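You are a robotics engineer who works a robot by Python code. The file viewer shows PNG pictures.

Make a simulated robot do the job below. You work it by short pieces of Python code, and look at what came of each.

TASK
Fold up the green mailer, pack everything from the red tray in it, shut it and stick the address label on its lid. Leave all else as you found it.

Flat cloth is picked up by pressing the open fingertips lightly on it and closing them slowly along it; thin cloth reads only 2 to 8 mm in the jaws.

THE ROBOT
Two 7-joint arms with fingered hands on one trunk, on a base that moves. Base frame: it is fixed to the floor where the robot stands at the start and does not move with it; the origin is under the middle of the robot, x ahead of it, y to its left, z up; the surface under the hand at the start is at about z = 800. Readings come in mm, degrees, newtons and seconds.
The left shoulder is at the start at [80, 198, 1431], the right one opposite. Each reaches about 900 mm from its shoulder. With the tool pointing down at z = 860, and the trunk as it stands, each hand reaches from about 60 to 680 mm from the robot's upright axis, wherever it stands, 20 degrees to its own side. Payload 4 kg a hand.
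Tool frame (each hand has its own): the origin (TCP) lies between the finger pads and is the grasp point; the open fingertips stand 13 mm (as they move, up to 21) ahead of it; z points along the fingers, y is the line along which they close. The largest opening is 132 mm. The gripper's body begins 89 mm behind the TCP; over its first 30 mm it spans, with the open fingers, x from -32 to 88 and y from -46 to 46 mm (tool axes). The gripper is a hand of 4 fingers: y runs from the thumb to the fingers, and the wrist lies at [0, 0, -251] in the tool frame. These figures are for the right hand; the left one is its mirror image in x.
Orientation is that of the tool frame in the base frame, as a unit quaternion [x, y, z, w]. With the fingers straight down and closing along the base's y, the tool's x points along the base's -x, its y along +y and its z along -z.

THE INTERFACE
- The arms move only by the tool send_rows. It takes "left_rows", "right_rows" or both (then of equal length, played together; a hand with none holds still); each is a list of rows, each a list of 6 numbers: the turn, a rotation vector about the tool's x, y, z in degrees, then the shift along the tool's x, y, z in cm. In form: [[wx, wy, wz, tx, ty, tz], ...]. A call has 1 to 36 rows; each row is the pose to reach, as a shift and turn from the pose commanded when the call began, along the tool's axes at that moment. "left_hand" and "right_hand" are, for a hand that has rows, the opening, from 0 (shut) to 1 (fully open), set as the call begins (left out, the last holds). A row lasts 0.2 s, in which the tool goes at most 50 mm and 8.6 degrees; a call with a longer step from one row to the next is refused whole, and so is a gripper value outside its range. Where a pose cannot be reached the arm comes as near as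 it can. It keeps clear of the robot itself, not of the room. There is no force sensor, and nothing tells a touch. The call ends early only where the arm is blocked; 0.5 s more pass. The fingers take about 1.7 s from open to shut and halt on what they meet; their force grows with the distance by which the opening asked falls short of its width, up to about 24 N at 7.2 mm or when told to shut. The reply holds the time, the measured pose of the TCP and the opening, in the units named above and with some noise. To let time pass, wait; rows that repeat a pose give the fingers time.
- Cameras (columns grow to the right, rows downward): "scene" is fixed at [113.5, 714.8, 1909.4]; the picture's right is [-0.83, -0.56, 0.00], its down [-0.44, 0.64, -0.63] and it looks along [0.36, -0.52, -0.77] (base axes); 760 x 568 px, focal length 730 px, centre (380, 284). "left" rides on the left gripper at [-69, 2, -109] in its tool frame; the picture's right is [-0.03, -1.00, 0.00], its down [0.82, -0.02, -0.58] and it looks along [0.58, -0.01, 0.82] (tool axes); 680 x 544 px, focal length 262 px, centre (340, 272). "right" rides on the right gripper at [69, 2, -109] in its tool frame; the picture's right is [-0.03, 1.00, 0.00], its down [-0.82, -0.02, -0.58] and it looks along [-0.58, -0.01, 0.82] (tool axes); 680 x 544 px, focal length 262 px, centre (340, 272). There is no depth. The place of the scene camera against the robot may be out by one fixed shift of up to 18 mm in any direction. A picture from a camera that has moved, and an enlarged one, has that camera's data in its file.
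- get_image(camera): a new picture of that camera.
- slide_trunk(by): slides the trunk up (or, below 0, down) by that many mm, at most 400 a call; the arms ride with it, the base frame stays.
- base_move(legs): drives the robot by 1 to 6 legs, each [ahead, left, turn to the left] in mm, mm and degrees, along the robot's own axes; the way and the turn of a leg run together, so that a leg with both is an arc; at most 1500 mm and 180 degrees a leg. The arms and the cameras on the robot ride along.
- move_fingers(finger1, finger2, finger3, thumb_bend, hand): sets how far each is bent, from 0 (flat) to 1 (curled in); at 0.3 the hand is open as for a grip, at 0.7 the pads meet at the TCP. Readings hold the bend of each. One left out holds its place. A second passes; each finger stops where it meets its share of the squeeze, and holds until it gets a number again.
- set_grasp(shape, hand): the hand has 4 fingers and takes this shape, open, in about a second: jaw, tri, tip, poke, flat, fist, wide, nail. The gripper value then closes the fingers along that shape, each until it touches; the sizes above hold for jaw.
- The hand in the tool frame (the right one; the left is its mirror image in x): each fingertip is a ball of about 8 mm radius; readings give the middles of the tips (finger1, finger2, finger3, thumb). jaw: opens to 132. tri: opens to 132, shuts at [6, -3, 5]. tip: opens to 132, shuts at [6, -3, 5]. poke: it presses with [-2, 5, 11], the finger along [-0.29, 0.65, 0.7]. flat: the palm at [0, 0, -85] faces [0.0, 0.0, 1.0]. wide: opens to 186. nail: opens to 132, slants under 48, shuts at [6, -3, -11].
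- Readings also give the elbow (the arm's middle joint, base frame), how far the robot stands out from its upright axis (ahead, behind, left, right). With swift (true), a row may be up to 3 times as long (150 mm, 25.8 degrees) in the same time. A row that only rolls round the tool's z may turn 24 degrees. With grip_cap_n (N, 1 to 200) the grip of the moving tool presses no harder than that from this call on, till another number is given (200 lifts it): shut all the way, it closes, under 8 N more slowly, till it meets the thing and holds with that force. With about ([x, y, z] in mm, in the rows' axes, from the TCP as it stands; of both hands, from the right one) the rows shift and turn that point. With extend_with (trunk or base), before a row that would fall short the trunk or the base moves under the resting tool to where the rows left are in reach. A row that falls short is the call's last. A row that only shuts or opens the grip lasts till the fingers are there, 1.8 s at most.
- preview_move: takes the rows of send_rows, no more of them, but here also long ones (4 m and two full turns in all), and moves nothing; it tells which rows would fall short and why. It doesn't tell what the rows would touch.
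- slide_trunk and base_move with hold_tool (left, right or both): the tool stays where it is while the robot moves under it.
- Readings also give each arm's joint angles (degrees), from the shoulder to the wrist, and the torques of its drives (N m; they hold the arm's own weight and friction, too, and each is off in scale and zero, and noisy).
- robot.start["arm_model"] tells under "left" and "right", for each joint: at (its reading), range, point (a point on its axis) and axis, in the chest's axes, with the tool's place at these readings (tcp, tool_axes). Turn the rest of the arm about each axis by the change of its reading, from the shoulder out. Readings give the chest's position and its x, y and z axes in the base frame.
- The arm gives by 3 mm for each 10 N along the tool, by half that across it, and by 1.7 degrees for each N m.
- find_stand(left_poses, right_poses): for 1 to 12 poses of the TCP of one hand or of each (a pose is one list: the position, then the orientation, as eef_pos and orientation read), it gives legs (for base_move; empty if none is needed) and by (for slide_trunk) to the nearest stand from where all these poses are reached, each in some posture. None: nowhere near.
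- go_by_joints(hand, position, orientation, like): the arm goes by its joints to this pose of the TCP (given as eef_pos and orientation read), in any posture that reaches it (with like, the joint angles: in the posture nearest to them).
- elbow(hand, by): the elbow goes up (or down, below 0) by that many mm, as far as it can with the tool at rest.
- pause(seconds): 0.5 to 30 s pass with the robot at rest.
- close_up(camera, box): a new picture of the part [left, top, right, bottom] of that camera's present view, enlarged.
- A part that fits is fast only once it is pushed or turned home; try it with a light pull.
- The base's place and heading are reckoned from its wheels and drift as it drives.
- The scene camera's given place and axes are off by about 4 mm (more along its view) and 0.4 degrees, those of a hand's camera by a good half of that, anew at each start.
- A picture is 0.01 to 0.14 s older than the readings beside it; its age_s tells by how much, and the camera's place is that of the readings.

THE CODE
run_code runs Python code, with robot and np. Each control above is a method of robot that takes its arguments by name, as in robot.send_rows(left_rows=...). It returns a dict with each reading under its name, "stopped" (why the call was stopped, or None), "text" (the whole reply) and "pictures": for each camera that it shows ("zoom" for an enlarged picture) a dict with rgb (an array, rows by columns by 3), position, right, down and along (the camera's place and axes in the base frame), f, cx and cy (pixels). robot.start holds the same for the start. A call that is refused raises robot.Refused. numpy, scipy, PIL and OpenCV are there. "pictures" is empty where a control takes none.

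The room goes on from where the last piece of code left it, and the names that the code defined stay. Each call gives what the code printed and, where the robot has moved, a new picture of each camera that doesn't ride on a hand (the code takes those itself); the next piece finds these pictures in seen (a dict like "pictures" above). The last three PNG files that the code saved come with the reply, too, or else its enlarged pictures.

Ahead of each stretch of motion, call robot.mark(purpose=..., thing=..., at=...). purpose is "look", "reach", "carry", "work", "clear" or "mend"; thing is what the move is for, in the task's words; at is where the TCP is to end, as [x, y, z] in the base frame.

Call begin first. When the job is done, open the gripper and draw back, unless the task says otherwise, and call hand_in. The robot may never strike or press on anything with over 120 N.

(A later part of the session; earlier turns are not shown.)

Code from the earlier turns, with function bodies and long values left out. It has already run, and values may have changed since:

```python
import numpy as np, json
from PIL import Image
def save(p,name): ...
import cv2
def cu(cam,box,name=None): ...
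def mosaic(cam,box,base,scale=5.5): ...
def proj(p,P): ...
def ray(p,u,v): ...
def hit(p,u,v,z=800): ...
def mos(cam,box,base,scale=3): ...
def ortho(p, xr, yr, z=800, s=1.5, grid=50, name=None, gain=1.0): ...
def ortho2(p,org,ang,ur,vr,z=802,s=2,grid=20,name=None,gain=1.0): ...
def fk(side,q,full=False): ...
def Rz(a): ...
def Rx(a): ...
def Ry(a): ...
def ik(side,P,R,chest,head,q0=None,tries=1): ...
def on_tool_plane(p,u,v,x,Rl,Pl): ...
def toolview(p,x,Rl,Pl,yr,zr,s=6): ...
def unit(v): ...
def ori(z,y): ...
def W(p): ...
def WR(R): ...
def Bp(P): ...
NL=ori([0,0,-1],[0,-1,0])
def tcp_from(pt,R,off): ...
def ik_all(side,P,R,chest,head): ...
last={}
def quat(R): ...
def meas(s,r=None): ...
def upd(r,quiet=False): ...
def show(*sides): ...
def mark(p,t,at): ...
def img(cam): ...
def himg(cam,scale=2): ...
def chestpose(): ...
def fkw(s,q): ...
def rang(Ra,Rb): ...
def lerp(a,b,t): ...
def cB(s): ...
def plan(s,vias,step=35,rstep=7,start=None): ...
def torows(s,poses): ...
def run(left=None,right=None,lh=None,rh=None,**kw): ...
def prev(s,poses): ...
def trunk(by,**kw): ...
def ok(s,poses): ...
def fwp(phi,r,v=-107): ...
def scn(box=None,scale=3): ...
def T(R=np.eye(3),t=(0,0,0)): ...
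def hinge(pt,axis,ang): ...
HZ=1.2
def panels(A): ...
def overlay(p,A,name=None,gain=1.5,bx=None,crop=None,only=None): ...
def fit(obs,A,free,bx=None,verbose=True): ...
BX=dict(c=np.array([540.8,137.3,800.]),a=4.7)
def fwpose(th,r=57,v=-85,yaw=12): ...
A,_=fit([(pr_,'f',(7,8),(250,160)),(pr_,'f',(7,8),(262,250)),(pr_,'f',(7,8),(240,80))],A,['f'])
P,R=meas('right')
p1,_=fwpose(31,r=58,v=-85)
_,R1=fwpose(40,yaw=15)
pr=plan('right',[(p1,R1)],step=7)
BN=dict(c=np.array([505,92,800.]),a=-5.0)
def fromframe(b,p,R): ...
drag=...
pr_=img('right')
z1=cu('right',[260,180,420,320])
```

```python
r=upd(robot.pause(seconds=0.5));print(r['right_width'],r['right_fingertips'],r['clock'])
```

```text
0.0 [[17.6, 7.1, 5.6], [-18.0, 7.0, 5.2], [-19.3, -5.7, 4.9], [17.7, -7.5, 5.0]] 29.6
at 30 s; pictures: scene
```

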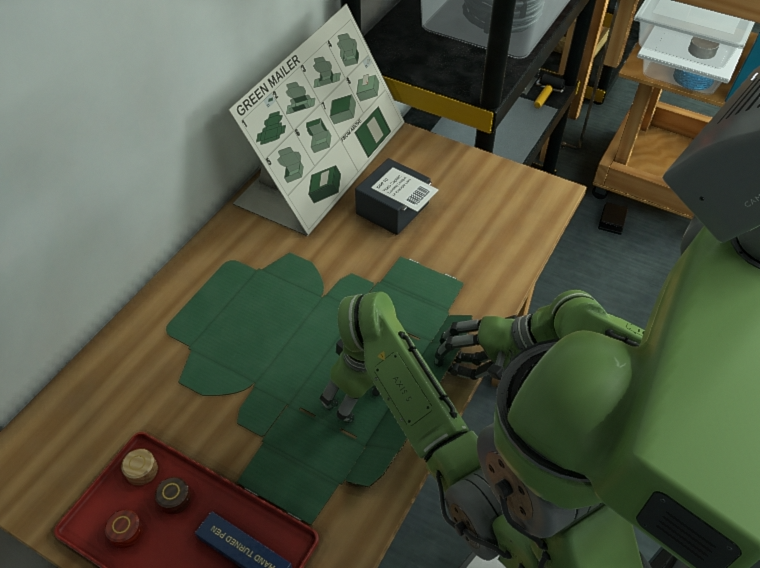

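```python
PH2=np.array([35,32,9.5])
pL0,RL0=cB('left')
hov=fromframe(BN,PH2+[0,0,28],NL)
pl=[(pL0+[0,0,10],RL0),(pL0+[0,0,22],RL0)]+plan('left',[hov],step=15,start=(pL0+[0,0,22],RL0))
pl+= [hov]*(len(drag)-len(pl)) if len(pl)<len(drag) else []
pl+=[fromframe(BN,PH2+[0,0,d],NL) for d in (14,7,3,0)]
print(len(pl),len(drag))
mark('mend','green mailer',W(drag[-1][0]))
run(left=pl,right=drag,lh=100/132)
BX=dict(BN)
print(last['left_fingertips'],last['left_joint torques'])
pr_=img('right');pl_=img('left');overlay(pr_,dict(A,f=31),'r.png');overlay(pl_,dict(A,f=31),'l.png')
sp=scn([130,220,520,540],3);_=overlay(sp,dict(A,f=31),'s.png')
```

```text
12 8
left joints allow a turn about the tool's z of: [160.0, -200.0]
right joints allow a turn about the tool's z of: [160.0, -180.0]
left B [  0.2 -18.4  16.2] w 99.2  err(box) [-0.3 -1.8  6.7] rot [-0.3 -0.4  0.2] q [-22, -9, 75, 32, 41, -120, -23]
right B [-177.6 -105.4   30.4] w 0.0  err(box) [ 1.3 -0.8 -0.7] rot [-0.2 -0.3 -0.1] q [-17, -66, 32, 121, 19, -42, 12]
[[-18.4, 57.4, 4.8], [18.6, 57.7, 4.9], [17.5, -59.4, 4.7], [-17.5, -58.1, 4.9]] [0.55, 6.65, 6.4, 3.32, -0.14, 0.37, 0.04]
at 33 s; pictures: scene, r.png, l.png, s.png
```

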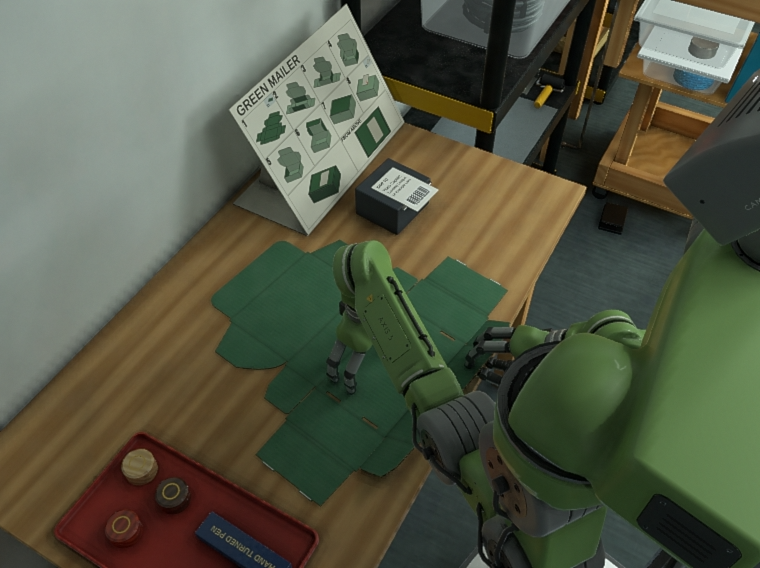

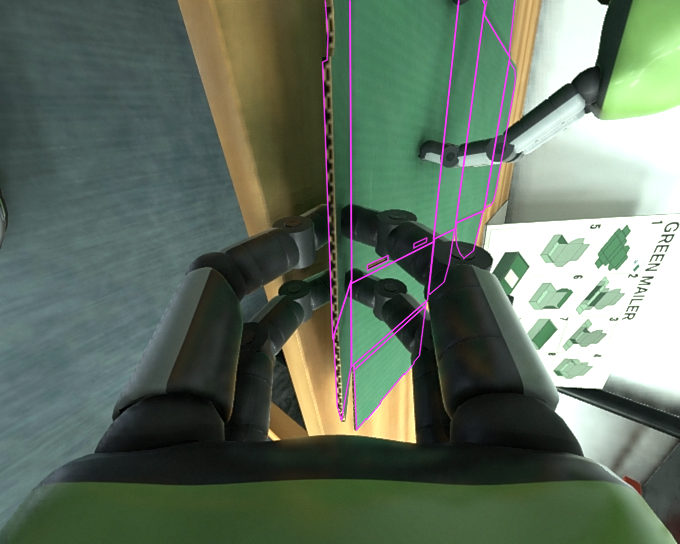

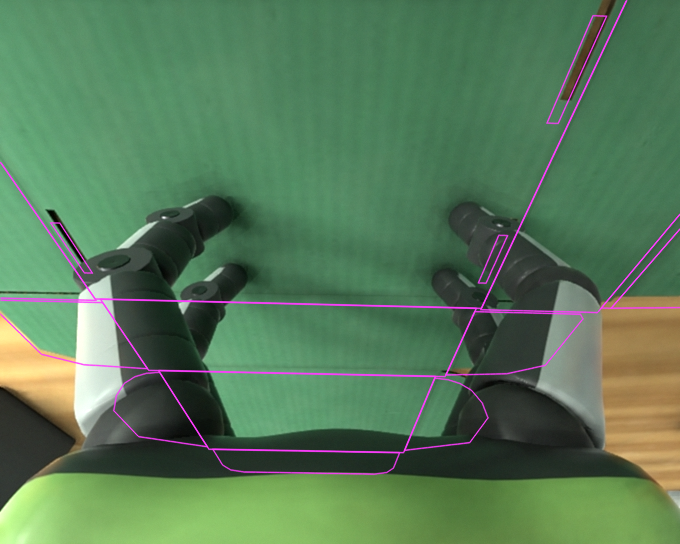

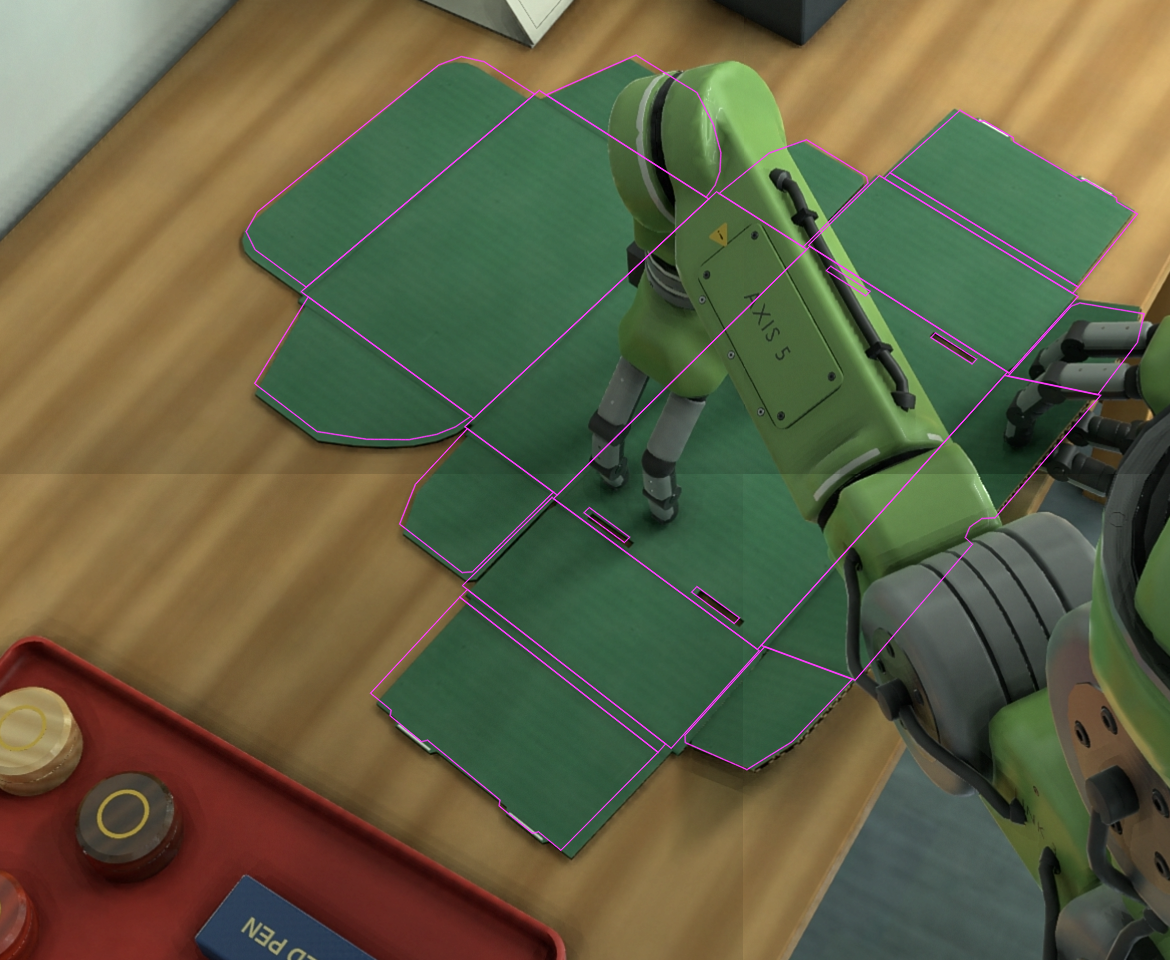

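```python
A['f']=31
A,BX=fit([(sp,'il',2,(377,703)),(sp,'il',11,(570,858)),(sp,'ir',2,(955,110)),(sp,'ir',11,(1134,212)),(sp,'lid',2,(300,302)),(sp,'lid',3,(535,96))],A,['x','y','a'])
p0,R0=cB('right');print(p0, np.hypot(p0[0]+77.3,p0[2]-HZ))
vias=[]
for th in np.arange(40,131,10):
    lag=np.interp(th,[31,130],[-9,28])
    p,_=fwpose(th,r=58,v=p0[1]);_,R=fwpose(th-lag,yaw=15);vias.append((p,R))
pr=plan('right',vias,step=12)
print(ok('right',pr),len(pr))
mark('work','green mailer front wall',W(pr[-1][0]))
run(right=pr);show('left')
pr_=img('right');_=overlay(pr_,dict(A,f=130),'r.png')
sp=scn([130,220,520,540],3);_=overlay(sp,dict(A,f=130),'s.png')
```

```text
{'x': 502.7, 'y': 93.1, 'a': -4.1} res [-0.1  0.1  0.6  0.   0.4  0.4  0.6  0.1 -0.7 -0.7 -0.7 -0.1]
[-126.0152894   -83.79656177   31.07220834] 57.14480074870044
every row is in reach 9
right joints allow a turn about the tool's z of: [110.0, -250.0]
right B [-39.5 -84.8  48.5] w 0.3  err(box) [ 0.5 -1.   2.9] rot [-0.2  0.3 -0. ] q [-6, -22, 84, 40, 76, -148, 68]
left B [39.5 29.8 16.7] w 101.4  err(box) [ 1.6 -0.7  7.2] rot [-0.1 -0.5  0.3] q [-22, -9, 75, 31, 41, -120, -23]
at 35 s; pictures: scene, r.png, s.png
```

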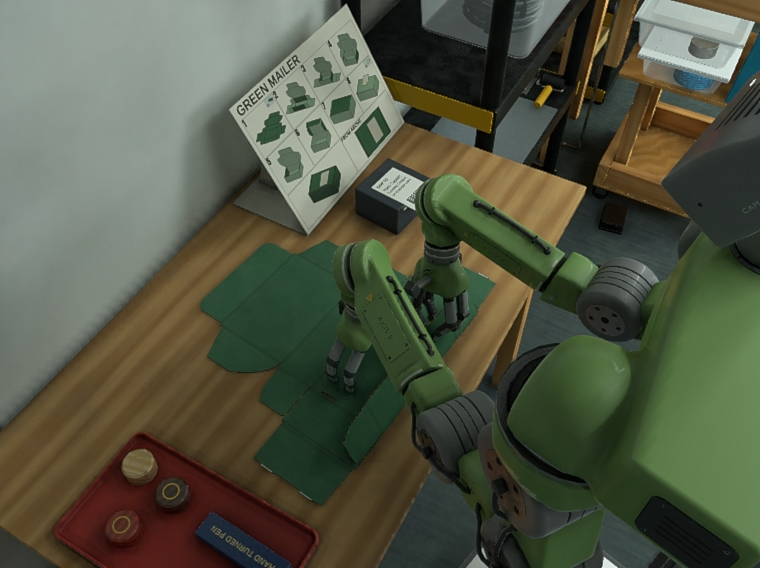

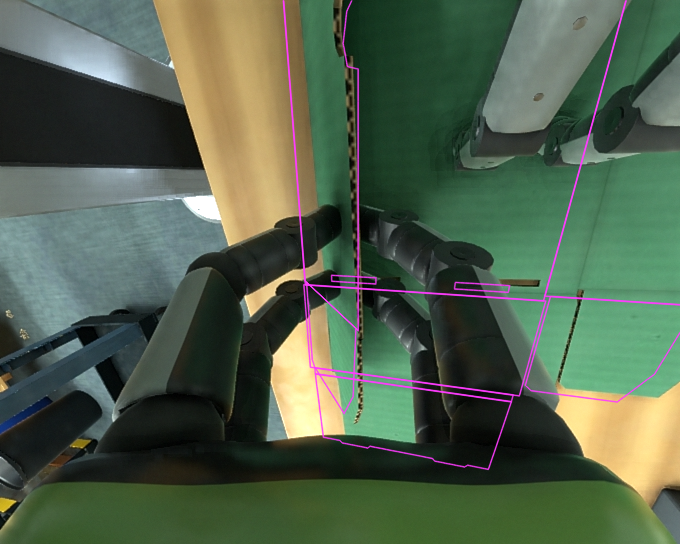

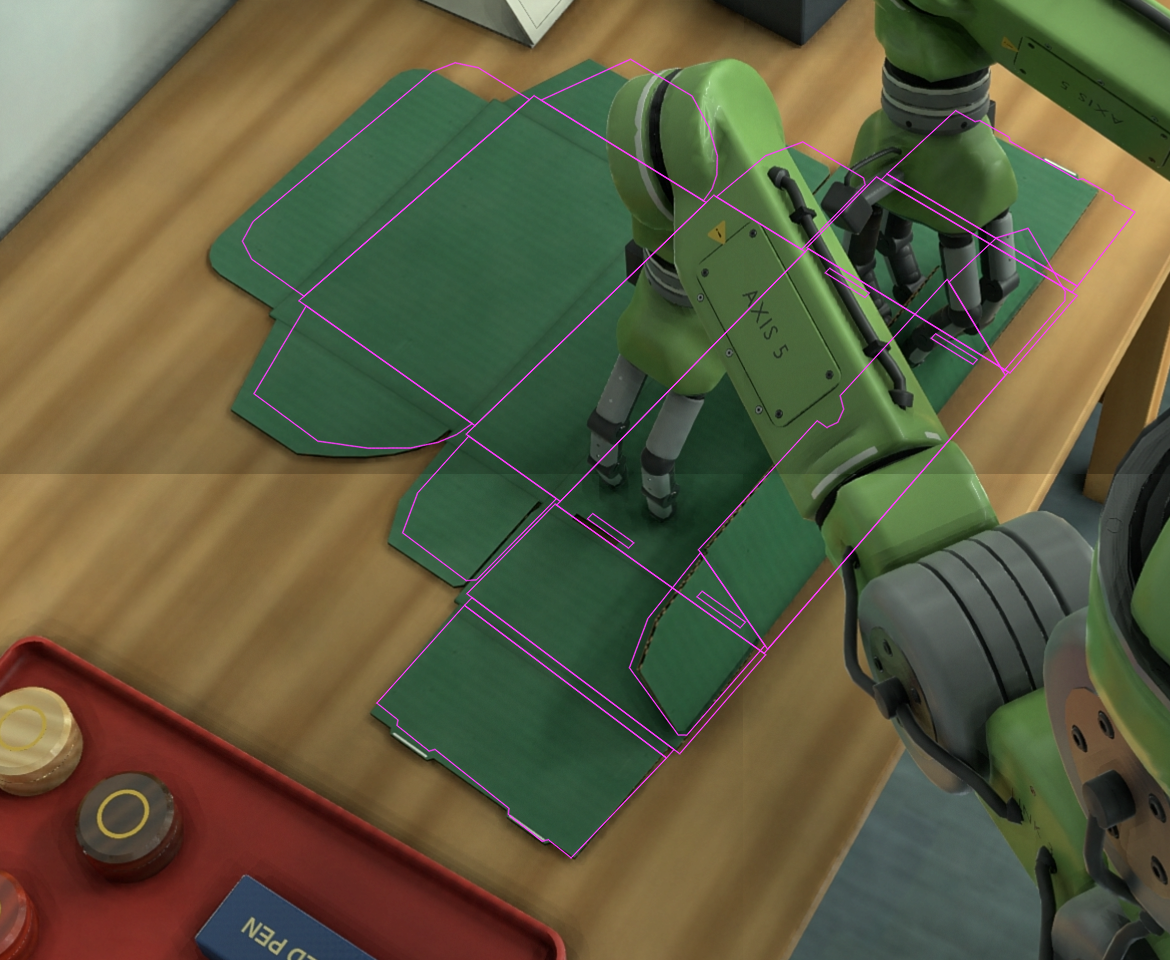

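```python
A['f']=118
A,BX=fit([(sp,'il',2,(371,712)),(sp,'il',11,(572,859)),(sp,'ir',11,(1099,191)),(sp,'lid',2,(271,318)),(sp,'lid',3,(493,100)),(sp,'wl',6,(231,409)),(sp,'efl',3,(639,668)),(pr_,'f',(7,8),(354,150)),(pr_,'f',(7,8),(359,330))],A,['x','y','a','f'])
p0,R0=cB('right');print(p0,R0.round(2))
mark('work','green mailer front wall',W(p0))
run(right=[(p0+[-6,0,5],R0),(p0+[-12,0,9],R0),(p0+[-16,0,12],R0),(p0+[-18,0,13],R0),(p0+[-18,0,13],R0)],rh=0.5)
pr_=img('right');_=overlay(pr_,dict(A,f=80),'r.png')
sp=scn([130,220,520,540],3);_=overlay(sp,dict(A,f=80),'s.png')
```

```text
{'x': 515.9, 'y': 95.4, 'a': -1.1, 'f': 115.9} res [-0.4  0.7  1.  -0.3 -0.   0.5 -1.1 -2.3  1.2 -0.1 -1.1  0.3  1.   1.4
  0.5 -1.4]
[-57.53261625 -84.21454411  45.6305777 ] [[ 0.1   0.98 -0.19]
 [ 0.96 -0.05  0.27]
 [ 0.25 -0.21 -0.94]]
right joints allow a turn about the tool's z of: [100.0, -250.0]
right B [-74.2 -83.9  57.8] w 70.5  err(box) [ 1.4  0.3 -0.8] rot [ 0.1 -0.2  0.3] q [-6, -29, 90, 42, 78, -149, 69]
at 38 s; pictures: scene, r.png, s.png
```

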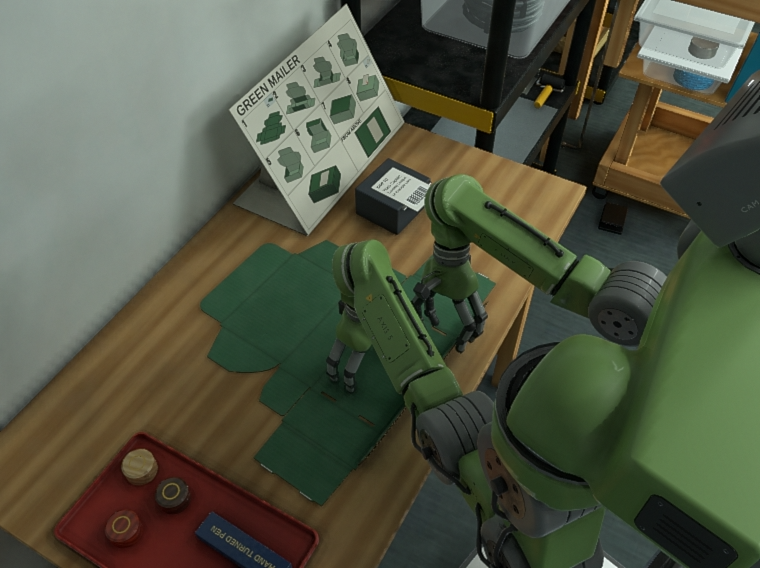

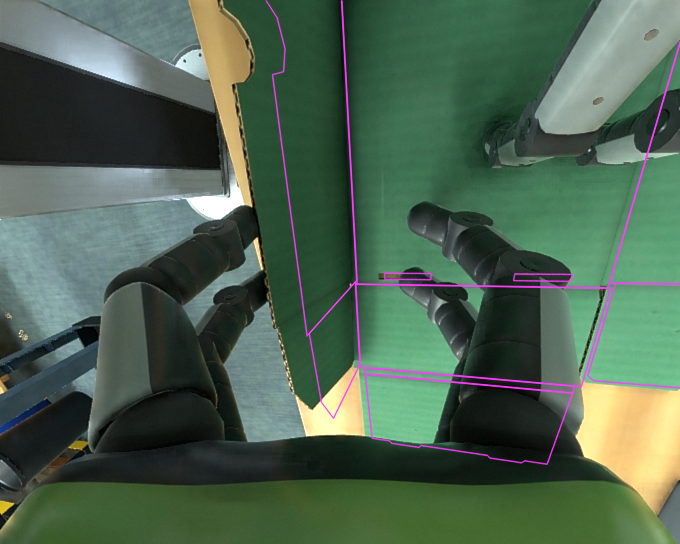

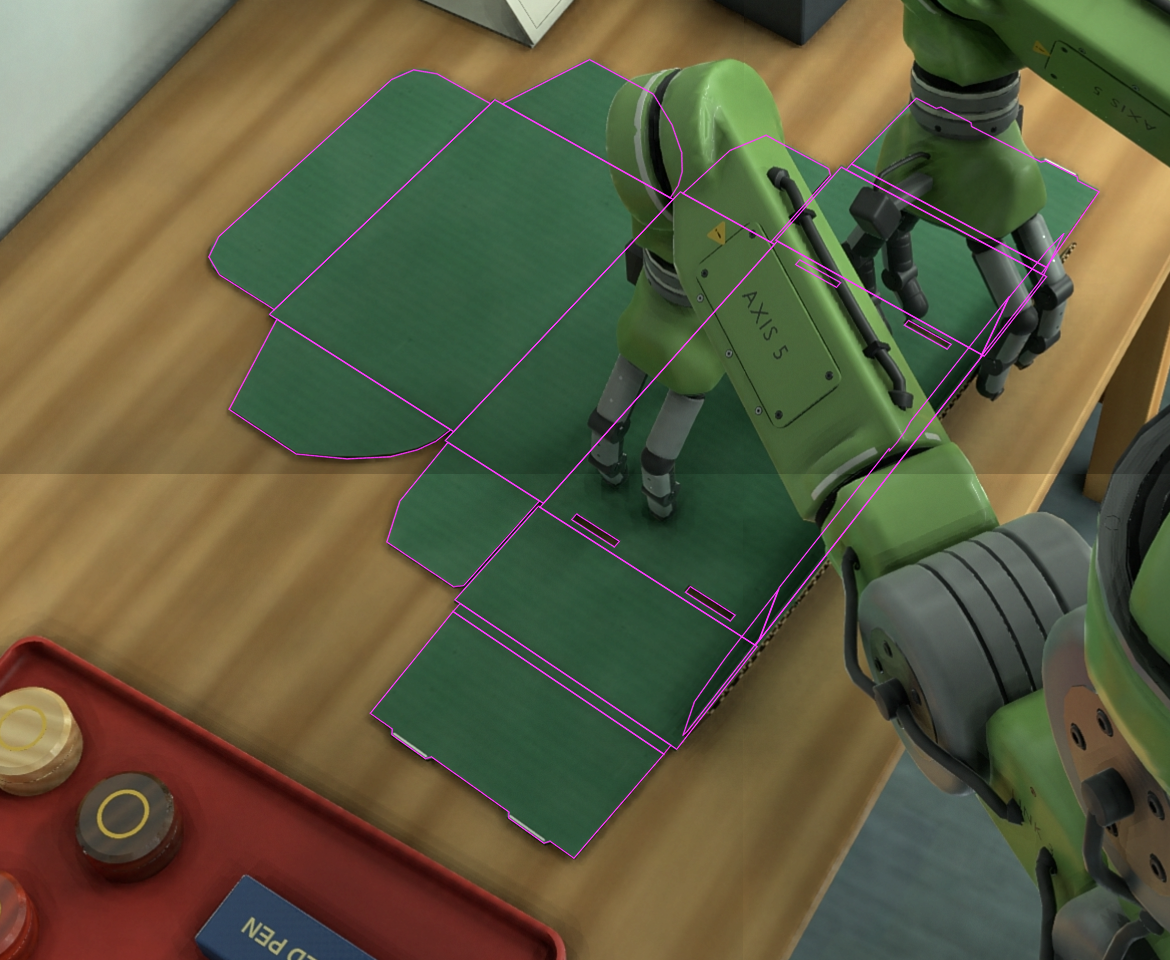

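```python
A,_=fit([(pr_,'f',(7,8),(236,90)),(pr_,'f',(7,8),(258,230)),(pr_,'f',(7,8),(273,310))],A,['f'])
P,R=meas('right')
for t in last['right_fingertips']:
    q=Bp(P+R@np.array(t))-[-77.3,0,HZ];th=np.radians(A['f']);print(q.round(1),'dist to wall',(q@[np.sin(th),0,np.cos(th)]).round(1),'r',(q@[-np.cos(th),0,np.sin(th)]).round(1))
z1=cu('right',[200,180,340,320]);Image.fromarray(np.clip(z1['rgb']*1.5,0,255).astype(np.uint8)).save('a.png')
print(last['right_width'],last['right_fingertips'])
```

```text
{'f': 64.5} res [ 0.6 -0.5 -0.1]
[ 43.2 -66.6  47.4] dist to wall 59.4 r 24.1
[  39.2 -101.2   38. ] dist to wall 51.8 r 17.4
[-39.8 -97.3  54.7] dist to wall -12.4 r 66.5
[-42.4 -62.5  66.3] dist to wall -9.7 r 78.1
70.5 [[18.3, 40.3, 6.0], [-17.8, 39.9, 6.2], [-17.6, -41.0, 6.1], [18.6, -47.5, 5.1]]
at 38 s; pictures: a.png
```

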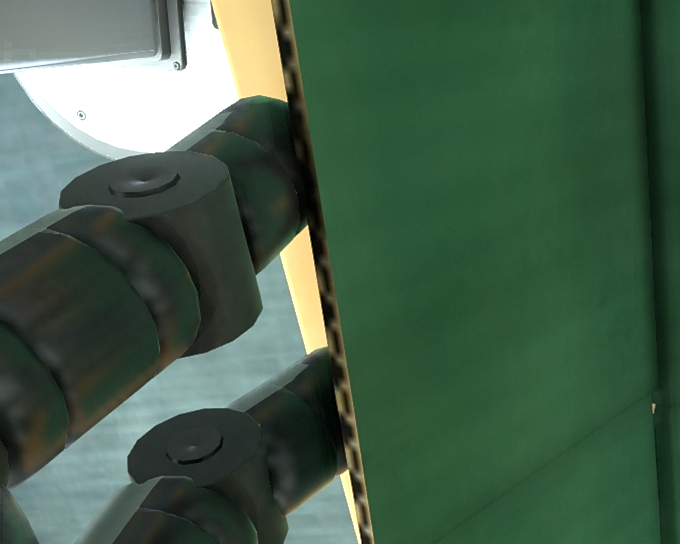

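```python
p0,R0=cB('right')
mark('work','green mailer front wall',W(p0+[-22,0,-28]))
run(right=plan('right',[(p0+[-10,0,-10],R0),(p0+[-22,0,-28],R0)],step=12))
pr_=img('right');_=overlay(pr_,dict(A,f=52),'r.png')
print(last['right_width'],last['right_fingertips'])
```

```text
right joints allow a turn about the tool's z of: [110.0, -250.0]
right B [-96.3 -85.   30.3] w 66.4  err(box) [ 1.3 -0.7 -0.3] rot [ 0.  -0.4  0.2] q [-6, -34, 86, 49, 74, -144, 65]
66.4 [[17.9, 40.5, 4.9], [-17.4, 40.8, 5.3], [-18.1, -41.2, 5.1], [17.7, -42.3, 4.1]]
at 39 s; pictures: scene, r.png
```

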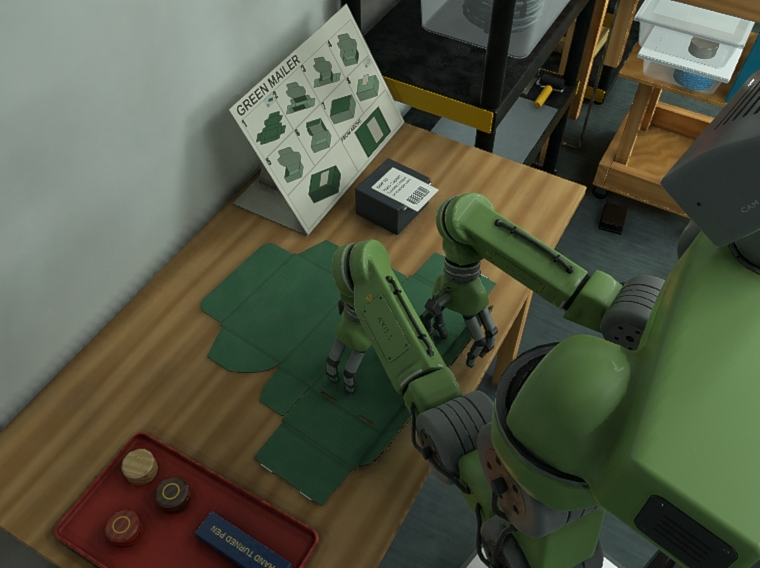

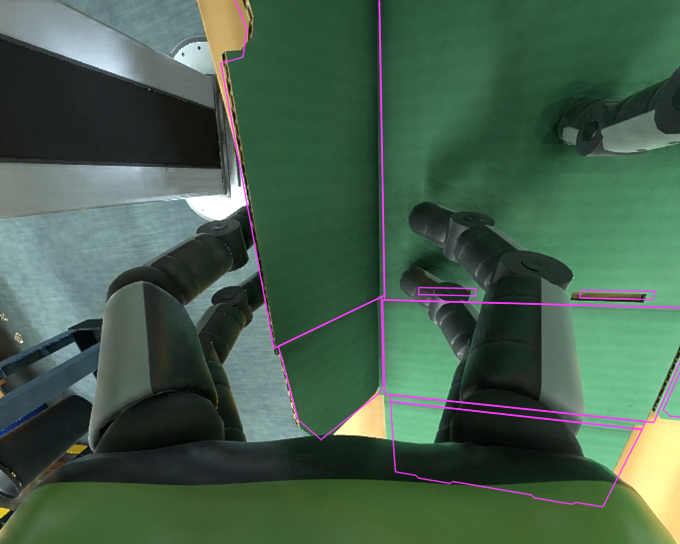

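```python
A['f']=52.5
FT=np.array([8,38,74,102.])
FK1=np.array([[43,-41],[54,-45],[62,-48],[73,-58.]]);FK2=np.array([[23,-15],[47,-18],[73,-18],[92,-35.]]);FTZ=np.array([5,5,5,-13.])
def hand_sph(s,w,wn=None):
    """spheres in tool frame; w: opening of +y row, wn: of -y row"""
    out=[];lab=[]
    for sy,ww in((1,w),(-1,w if wn is None else wn)):
        ty=8+ww/2
        k1=[np.interp(ty,FT,FK1[:,i]) for i in(0,1)];k2=[np.interp(ty,FT,FK2[:,i]) for i in(0,1)]
        ch=[(27,-95,11),(k1[0],k1[1],10),(k2[0],k2[1],8.7),(ty,np.interp(ty,FT,FTZ),8)]
        for sx in(1,-1):
            nm={(1,1):'f1',(1,-1):'f2',(-1,-1):'f3',(-1,1):'th'}[(sy,sx)]
            for j in range(3):
                for t in np.linspace(0,1,[7,5,5][j])[1:]:
                    y,z,r=np.array(ch[j])*(1-t)+np.array(ch[j+1])*t
                    out.append((18*sx,sy*y,z,r));lab.append(nm+('tip' if(j==2 and t==1) else str(j)))
    for x in(-20,0,20):
        for y in(-33,-11,11,33):
            for z in(-102,-118,-135): out.append((x,y,z,13));lab.append('body')
    for z,r in((-150,40),(-175,42),(-200,45),(-225,50),(-251,55),(-280,50)): out.append((0,0,z,r));lab.append('wrist')
    for c in((74,-7,-113,15),(74,9,-113,15),(55,0,-122,10),(40,0,-130,10)): out.append(c);lab.append('cam')
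    for c in((-46,0,-130,14),(-46,0,-150,14)): out.append(c);lab.append('plug')
    o=np.array(out,float)
    if s=='left': o[:,0]*=-1
    return o,np.array(lab)
def place(s,pose,w,wn=None):
    o,l=hand_sph(s,w,wn);return pose[0]+o[:,:3]@pose[1].T,o[:,3],l
def d_poly(C,P):
    n=unit(np.cross(P[1]-P[0],P[2]-P[1]));e1=unit(P[1]-P[0]);e2=np.cross(n,e1)
    q=np.stack([(P-P[0])@e1,(P-P[0])@e2],1);c=np.stack([(C-P[0])@e1,(C-P[0])@e2],1);hgt=(C-P[0])@n
    a=q;b=np.roll(q,-1,0);ab=b-a
    t=np.clip(((c[:,None]-a)*ab).sum(-1)/(ab**2).sum(-1),0,1);d=np.linalg.norm(c[:,None]-(a+t[...,None]*ab),axis=-1).min(1)
    cond=((a[:,1]>c[:,None,1])!=(b[:,1]>c[:,None,1]))&(c[:,None,0]<a[:,0]+(c[:,None,1]-a[:,1])*ab[:,0]/np.where(ab[:,1]==0,1e-9,ab[:,1]))
    d[cond.sum(1)%2==1]=0
    return np.hypot(d,hgt)
def clear(s,pose,w,A,other=None,thr=4,wn=None):
    C,r,l=place(s,pose,w,wn);res=[]
    for n,P in panels(A).items():
        if n.startswith('slot'): continue
        d=d_poly(C,P)-r-1.1;i=d.argmin()
        if d[i]<thr: res.append('%s-%s %.0f'%(l[i],n,d[i]))
    d=C[:,2]-r;i=d.argmin()
    if d[i]<thr: res.append('%s-table %.0f'%(l[i],d[i]))
    if other is not None:
        C2,r2,l2=place(*other);D=np.linalg.norm(C[:,None]-C2,axis=-1)-r[:,None]-r2;i,j=np.unravel_index(D.argmin(),D.shape)
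        if D[i,j]<20: res.append('HAND %s-%s %.0f'%(l[i],l2[j],D[i,j]))
    return res
def drawhand(im,p,s,pose,w,wn=None):
    C,r,l=place(s,pose,w,wn);Cw=BX['c']+C@Rz(BX['a']).T
    for c,rr in zip(Cw,r):
        zz=(c-p['position'])@p['along']
        if zz>20: cv2.circle(im,tuple(np.round(proj(p,c)).astype(int).tolist()),int(rr*p['f']/zz),(0,255,255),1)
sp=scn([280,180,540,430],5)
im=overlay(sp,A)
for s in('left','right'):
    P,R=meas(s);drawhand(im,sp,s,(Bp(P),Rz(-BX['a'])@R),last[s+'_width'])
Image.fromarray(im).save('s.png')
PH3=np.array([40,36,9.])
RA=Ry(-15)@ori([0,np.sin(np.radians(15)),-np.cos(np.radians(15))],[1,0,0])
F3=np.array([-18,-41,5.])
for th in (60,75,90,110,130,150,168):
    pose=(tcp_from(fwp(th-9,57,-106),RA,F3),RA)
    print(th,clear('right',pose,66,dict(A,f=th),('left',(PH3+[0,0,7],NL),132)),clear('left',(PH3+[0,0,7],NL),132,dict(A,f=th)))
print(cB('left'))
```

```text
60 ['thtip-f -3', 'f32-efr 3'] ['f1tip-floor 1', 'f1tip-table 3']
75 ['thtip-f -0'] ['f1tip-floor 1', 'f1tip-table 3']
90 ['f3tip-f -0'] ['f1tip-floor 1', 'f1tip-table 3']
110 ['f3tip-f 0'] ['f1tip-floor 1', 'f1tip-table 3']
130 ['f3tip-f 0'] ['f1tip-floor 1', 'f1tip-table 3']
150 ['f3tip-f 1'] ['f1tip-floor 1', 'f1tip-table 3']
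168 ['f3tip-f 1'] ['f1tip-floor 1', 'f1tip-table 3']
(array([26.22828472, 25.89760102,  9.5       ]), array([[ 0.99765639, -0.06842322,  0.        ],
       [-0.06842322, -0.99765639,  0.        ],
       [ 0.        ,  0.        , -1.        ]]))
at 39 s; pictures: s.png
```

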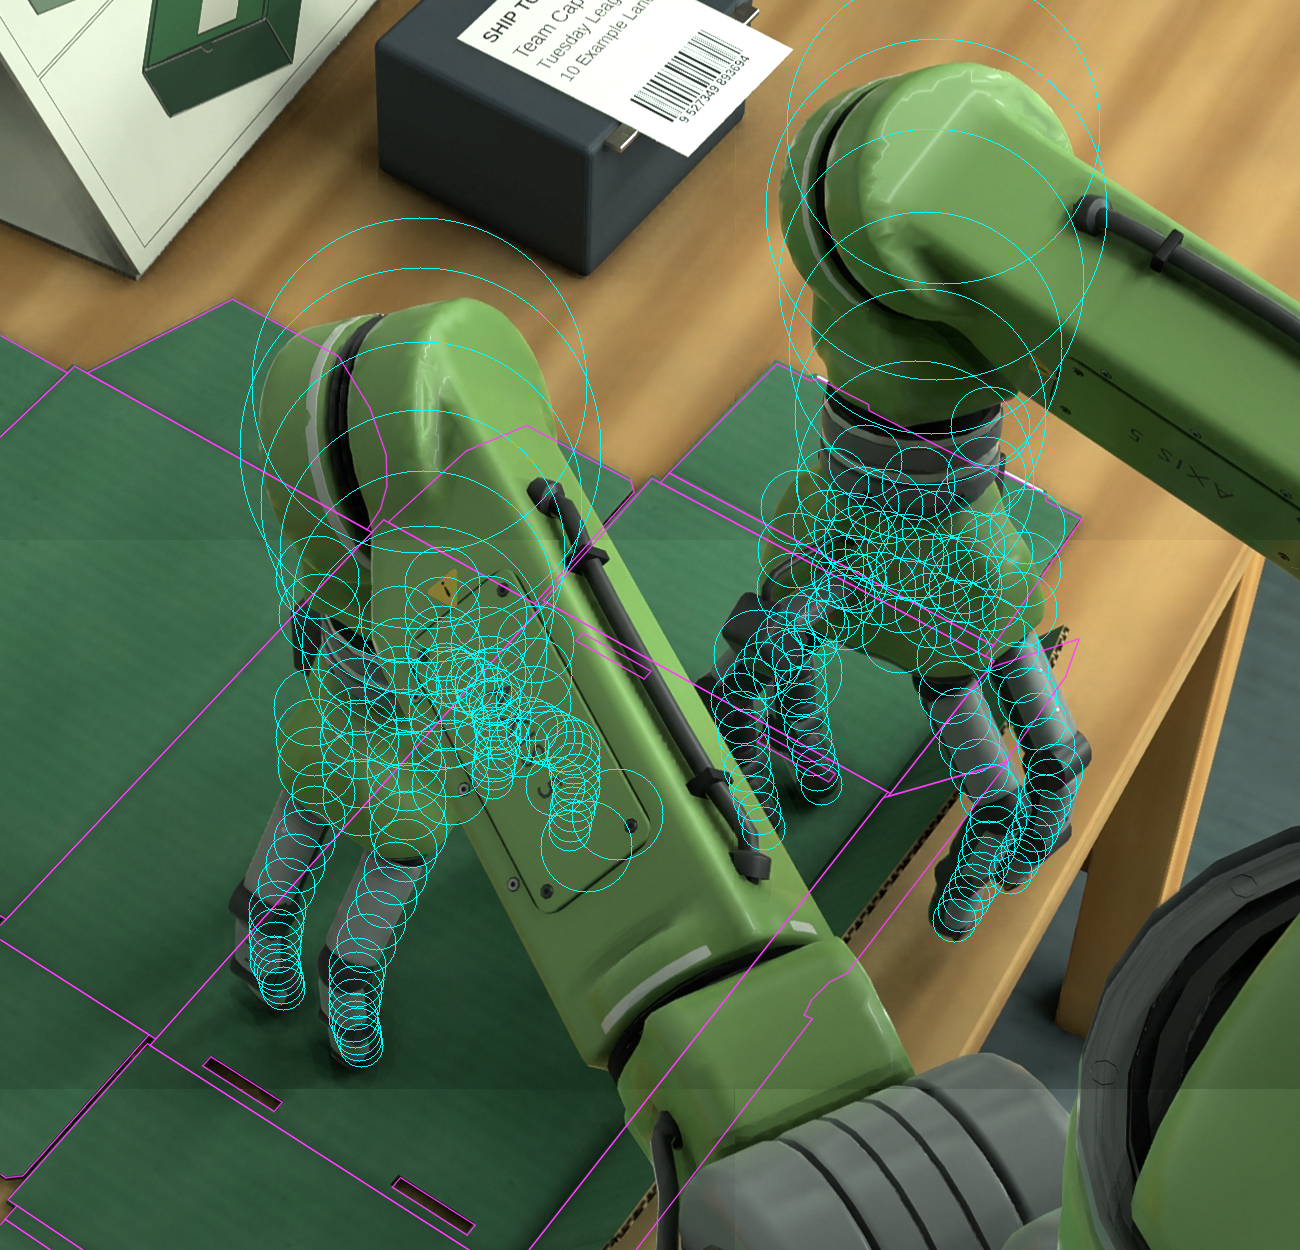

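```python
pr_=img('right');_=overlay(pr_,dict(A,f=64),'r.png')
A2,_=fit([(sp,'f',(7,8),(880,905)),(sp,'efr',3,(1068,626))],A,['f'])
sp=scn([300,380,400,480],5.5);_=overlay(sp,dict(A,f=64),'s.png')
```

```text
{'f': 57.5} res [-1.   0.8  1.1]
at 39 s; pictures: r.png, s.png
```

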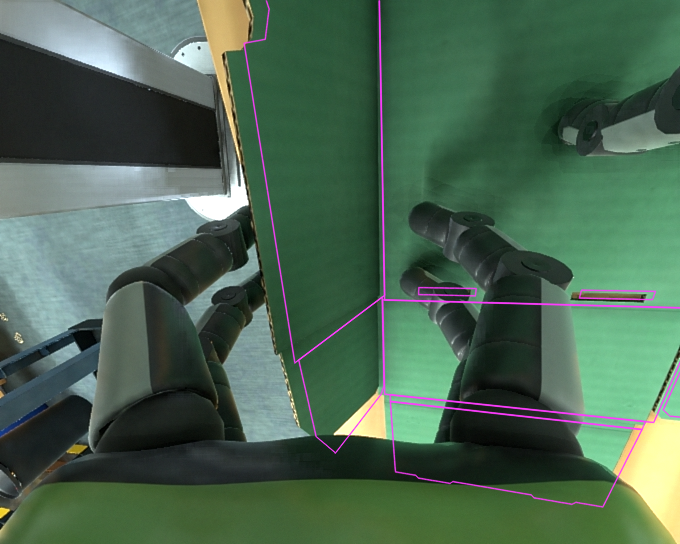

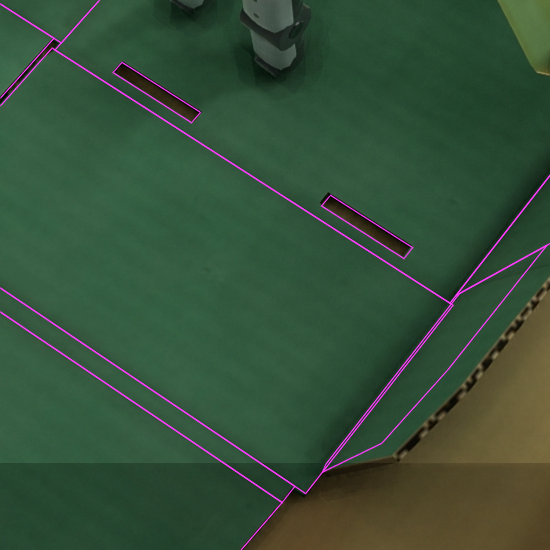

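```python
A['f']=55
pL0,RL0=cB('left')
PH3=np.array([42,34,8.5])
pl=[(pL0+[0,0,12],RL0),(pL0*0.7+PH3*0.3+[0,0,17],NL),(PH3+[0,0,17],NL),(PH3+[0,0,13],NL),(PH3+[0,0,6],NL),(PH3,NL)]
pose0=(tcp_from(fwp(38,60,-106),RA,F3),RA)
p0=cB('right')
pre=[lerp(p0,pose0,t) for t in np.linspace(0,1,7)[1:]]
for p in pre: print(clear('right',p,66,A))
arc=[(tcp_from(fwp(th-9,57,-106),RA,F3),RA) for th in (55,65,77,90,103,116,129,141,152,161,168,171)]
print(ok('right',pre+arc))
mark('work','green mailer front wall',W(arc[-1][0]))
run(left=pl,right=pre+arc,lh=1.0)
print(last['right_fingertips'],last['left_fingertips'])
pr_=img('right');_=overlay(pr_,dict(A,f=170),'r.png')
sp=scn([130,220,520,540],3);_=overlay(sp,dict(A,f=170),'s.png')
```

```text
[]
[]
[]
[]
[]
[]
every row is in reach
left joints allow a turn about the tool's z of: [160.0, -200.0]
right joints allow a turn about the tool's z of: [140.0, -220.0]
left B [39.2 33.6 15.6] w 131.7  err(box) [-2.8 -0.4  7.1] rot [-0.2 -0.7 -0.1] q [-20, -6, 73, 30, 40, -119, -22]
right B [  9.8 -90.4  57. ] w 67.8  err(box) [-4.3 -0.5 17.6] rot [-1.2  2.5 -0.5] q [-6, -24, 72, 63, 55, -121, 42]
[[17.9, 40.5, 4.9], [-18.0, 40.7, 5.5], [-18.2, -49.7, 2.5], [18.3, -41.2, 6.4]] [[-18.1, 73.6, 6.3], [17.9, 73.9, 4.8], [17.3, -72.3, 5.9], [-18.2, -73.7, 5.0]]
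at 43 s; pictures: scene, r.png, s.png
```

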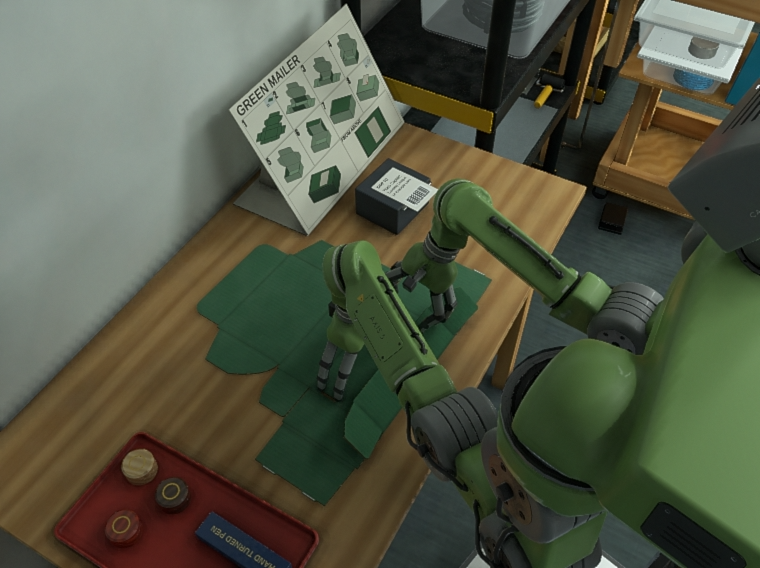

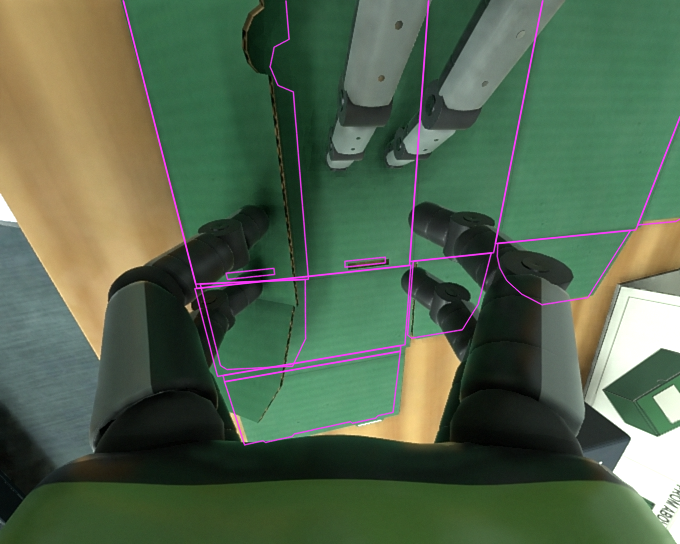

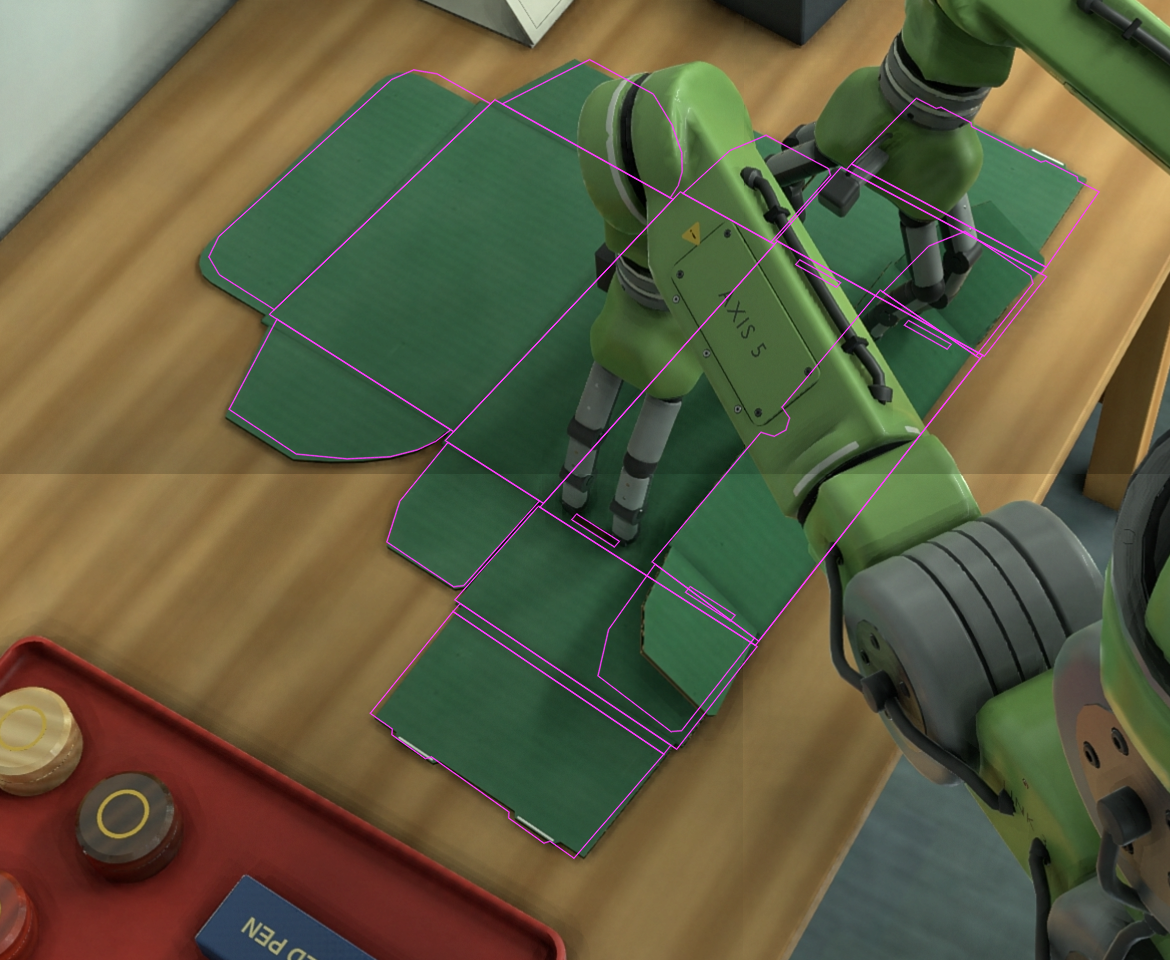

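```python
A2,B2=fit([(sp,'lid',2,(264,321)),(sp,'lid',3,(481,101)),(sp,'wl',6,(225,416)),(sp,'ebl',3,(385,547)),(sp,'f',2,(671,549)),(pr_,'f',(7,8),(283,160)),(pr_,'f',(7,8),(293,270)),(sp,'efl',3,(640,650))],dict(A,f=140),['x','y','a','f','efl'])
back=[(tcp_from(fwp(th-9,57,-106),RA,F3),RA) for th in (150,138,124,110,96,82,68,56,50)]
mark('clear','green mailer front wall',W(back[-1][0]))
run(right=back)
pr_=img('right');BX=B2
_=overlay(pr_,dict(A,f=66),'r.png')
sp=scn([130,220,520,540],3);_=overlay(sp,dict(A,f=66),'s.png')
print(last['right_fingertips'])
```

```text
{'x': 518.3, 'y': 95.3, 'a': 0.1, 'f': 144.5, 'efl': -22.6} res [-0.9 -0.2  1.9  1.  -0.4  0.4  0.4 -0.2 -1.1 -1.9  0.3 -1.4  1.   1.8]
right joints allow a turn about the tool's z of: [140.0, -230.0]
right B [-83.7 -88.4  60. ] w 65.8  err(box) [-0.5  1.5  0.8] rot [ 0.1 -0.1  0.1] q [-5, -51, 75, 87, 56, -118, 40]
[[17.9, 40.5, 4.9], [-18.0, 40.7, 5.5], [-18.9, -41.6, 4.6], [18.3, -41.2, 6.4]]
at 46 s; pictures: scene, r.png, s.png
```

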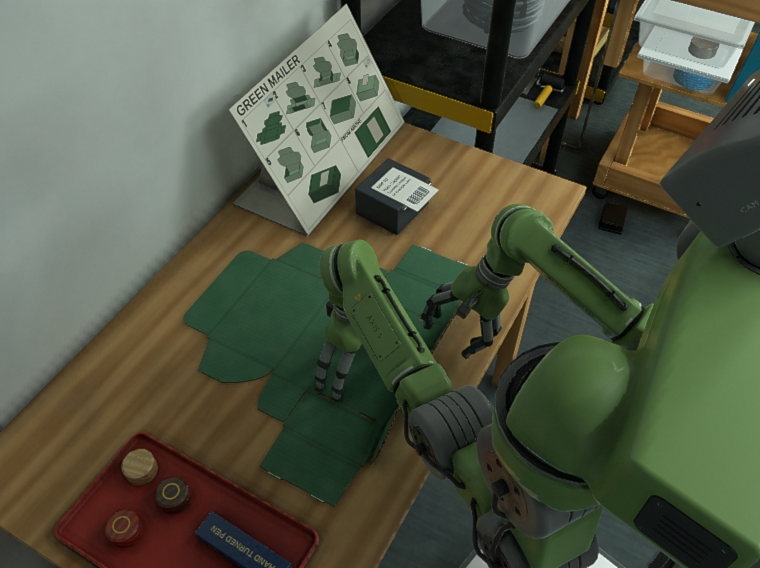

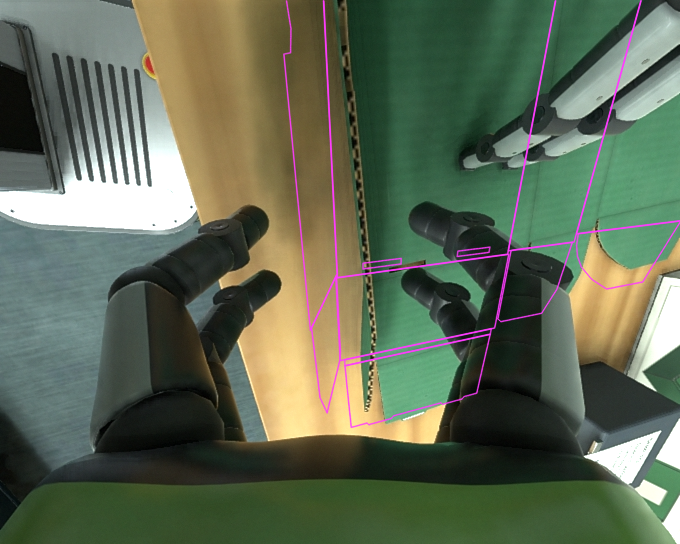

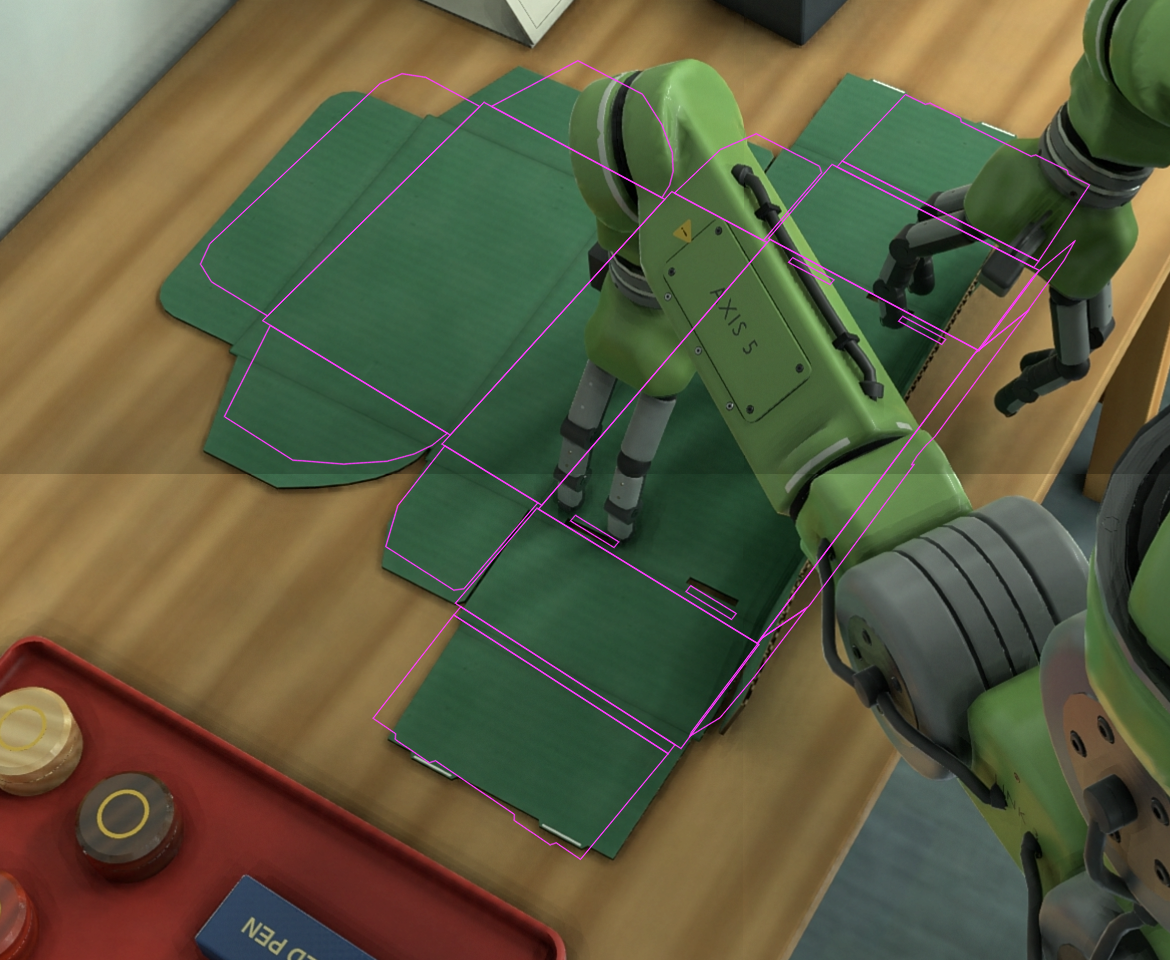

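```python
A['f']=68
A,BX=fit([(sp,'lid',2,(230,352)),(sp,'lid',3,(428,115)),(sp,'wl',6,(204,450)),(sp,'ebl',3,(382,565)),(sp,'wr',6,(521,67)),(sp,'il',2,(388,740)),(sp,'il',11,(613,859)),(sp,'ir',2,(847,73)),(pr_,'f',(7,8),(351,120)),(pr_,'f',(7,8),(370,300))],A,['x','y','a','f','sl','sr'])
_=overlay(pr_,A,'r.png');_=overlay(sp,A,'s.png')
pl_=img('left');_=overlay(pl_,A,'l.png')
show('left','right');print(last['left_joint torques'])
```

```text
{'x': 532.0, 'y': 93.8, 'a': 5.9, 'f': 70.7, 'sl': -0.4, 'sr': 1.0} res [-0.  -0.6  0.8  0.1 -1.1  0.2 -0.2  0.6 -1.4 -0.3  0.5 -0.3  0.3  0.1
  1.   0.   0.2 -0.2]
left B [30.9 30.9 14.6] w 130.1  err(box) [ 0.9 -1.   6.1] rot [-0.2 -0.3  0.4] q [-20, -6, 74, 30, 40, -119, -22]
right B [-109.6  -74.4   60. ] w 65.8  err(box) [-0.3  1.5  0.8] rot [ 0.  -0.1  0.1] q [-5, -51, 75, 87, 56, -118, 40]
[-1.4, 6.17, 6.22, 3.2, 0.69, 0.55, -0.13]
at 46 s; pictures: r.png, s.png, l.png
```

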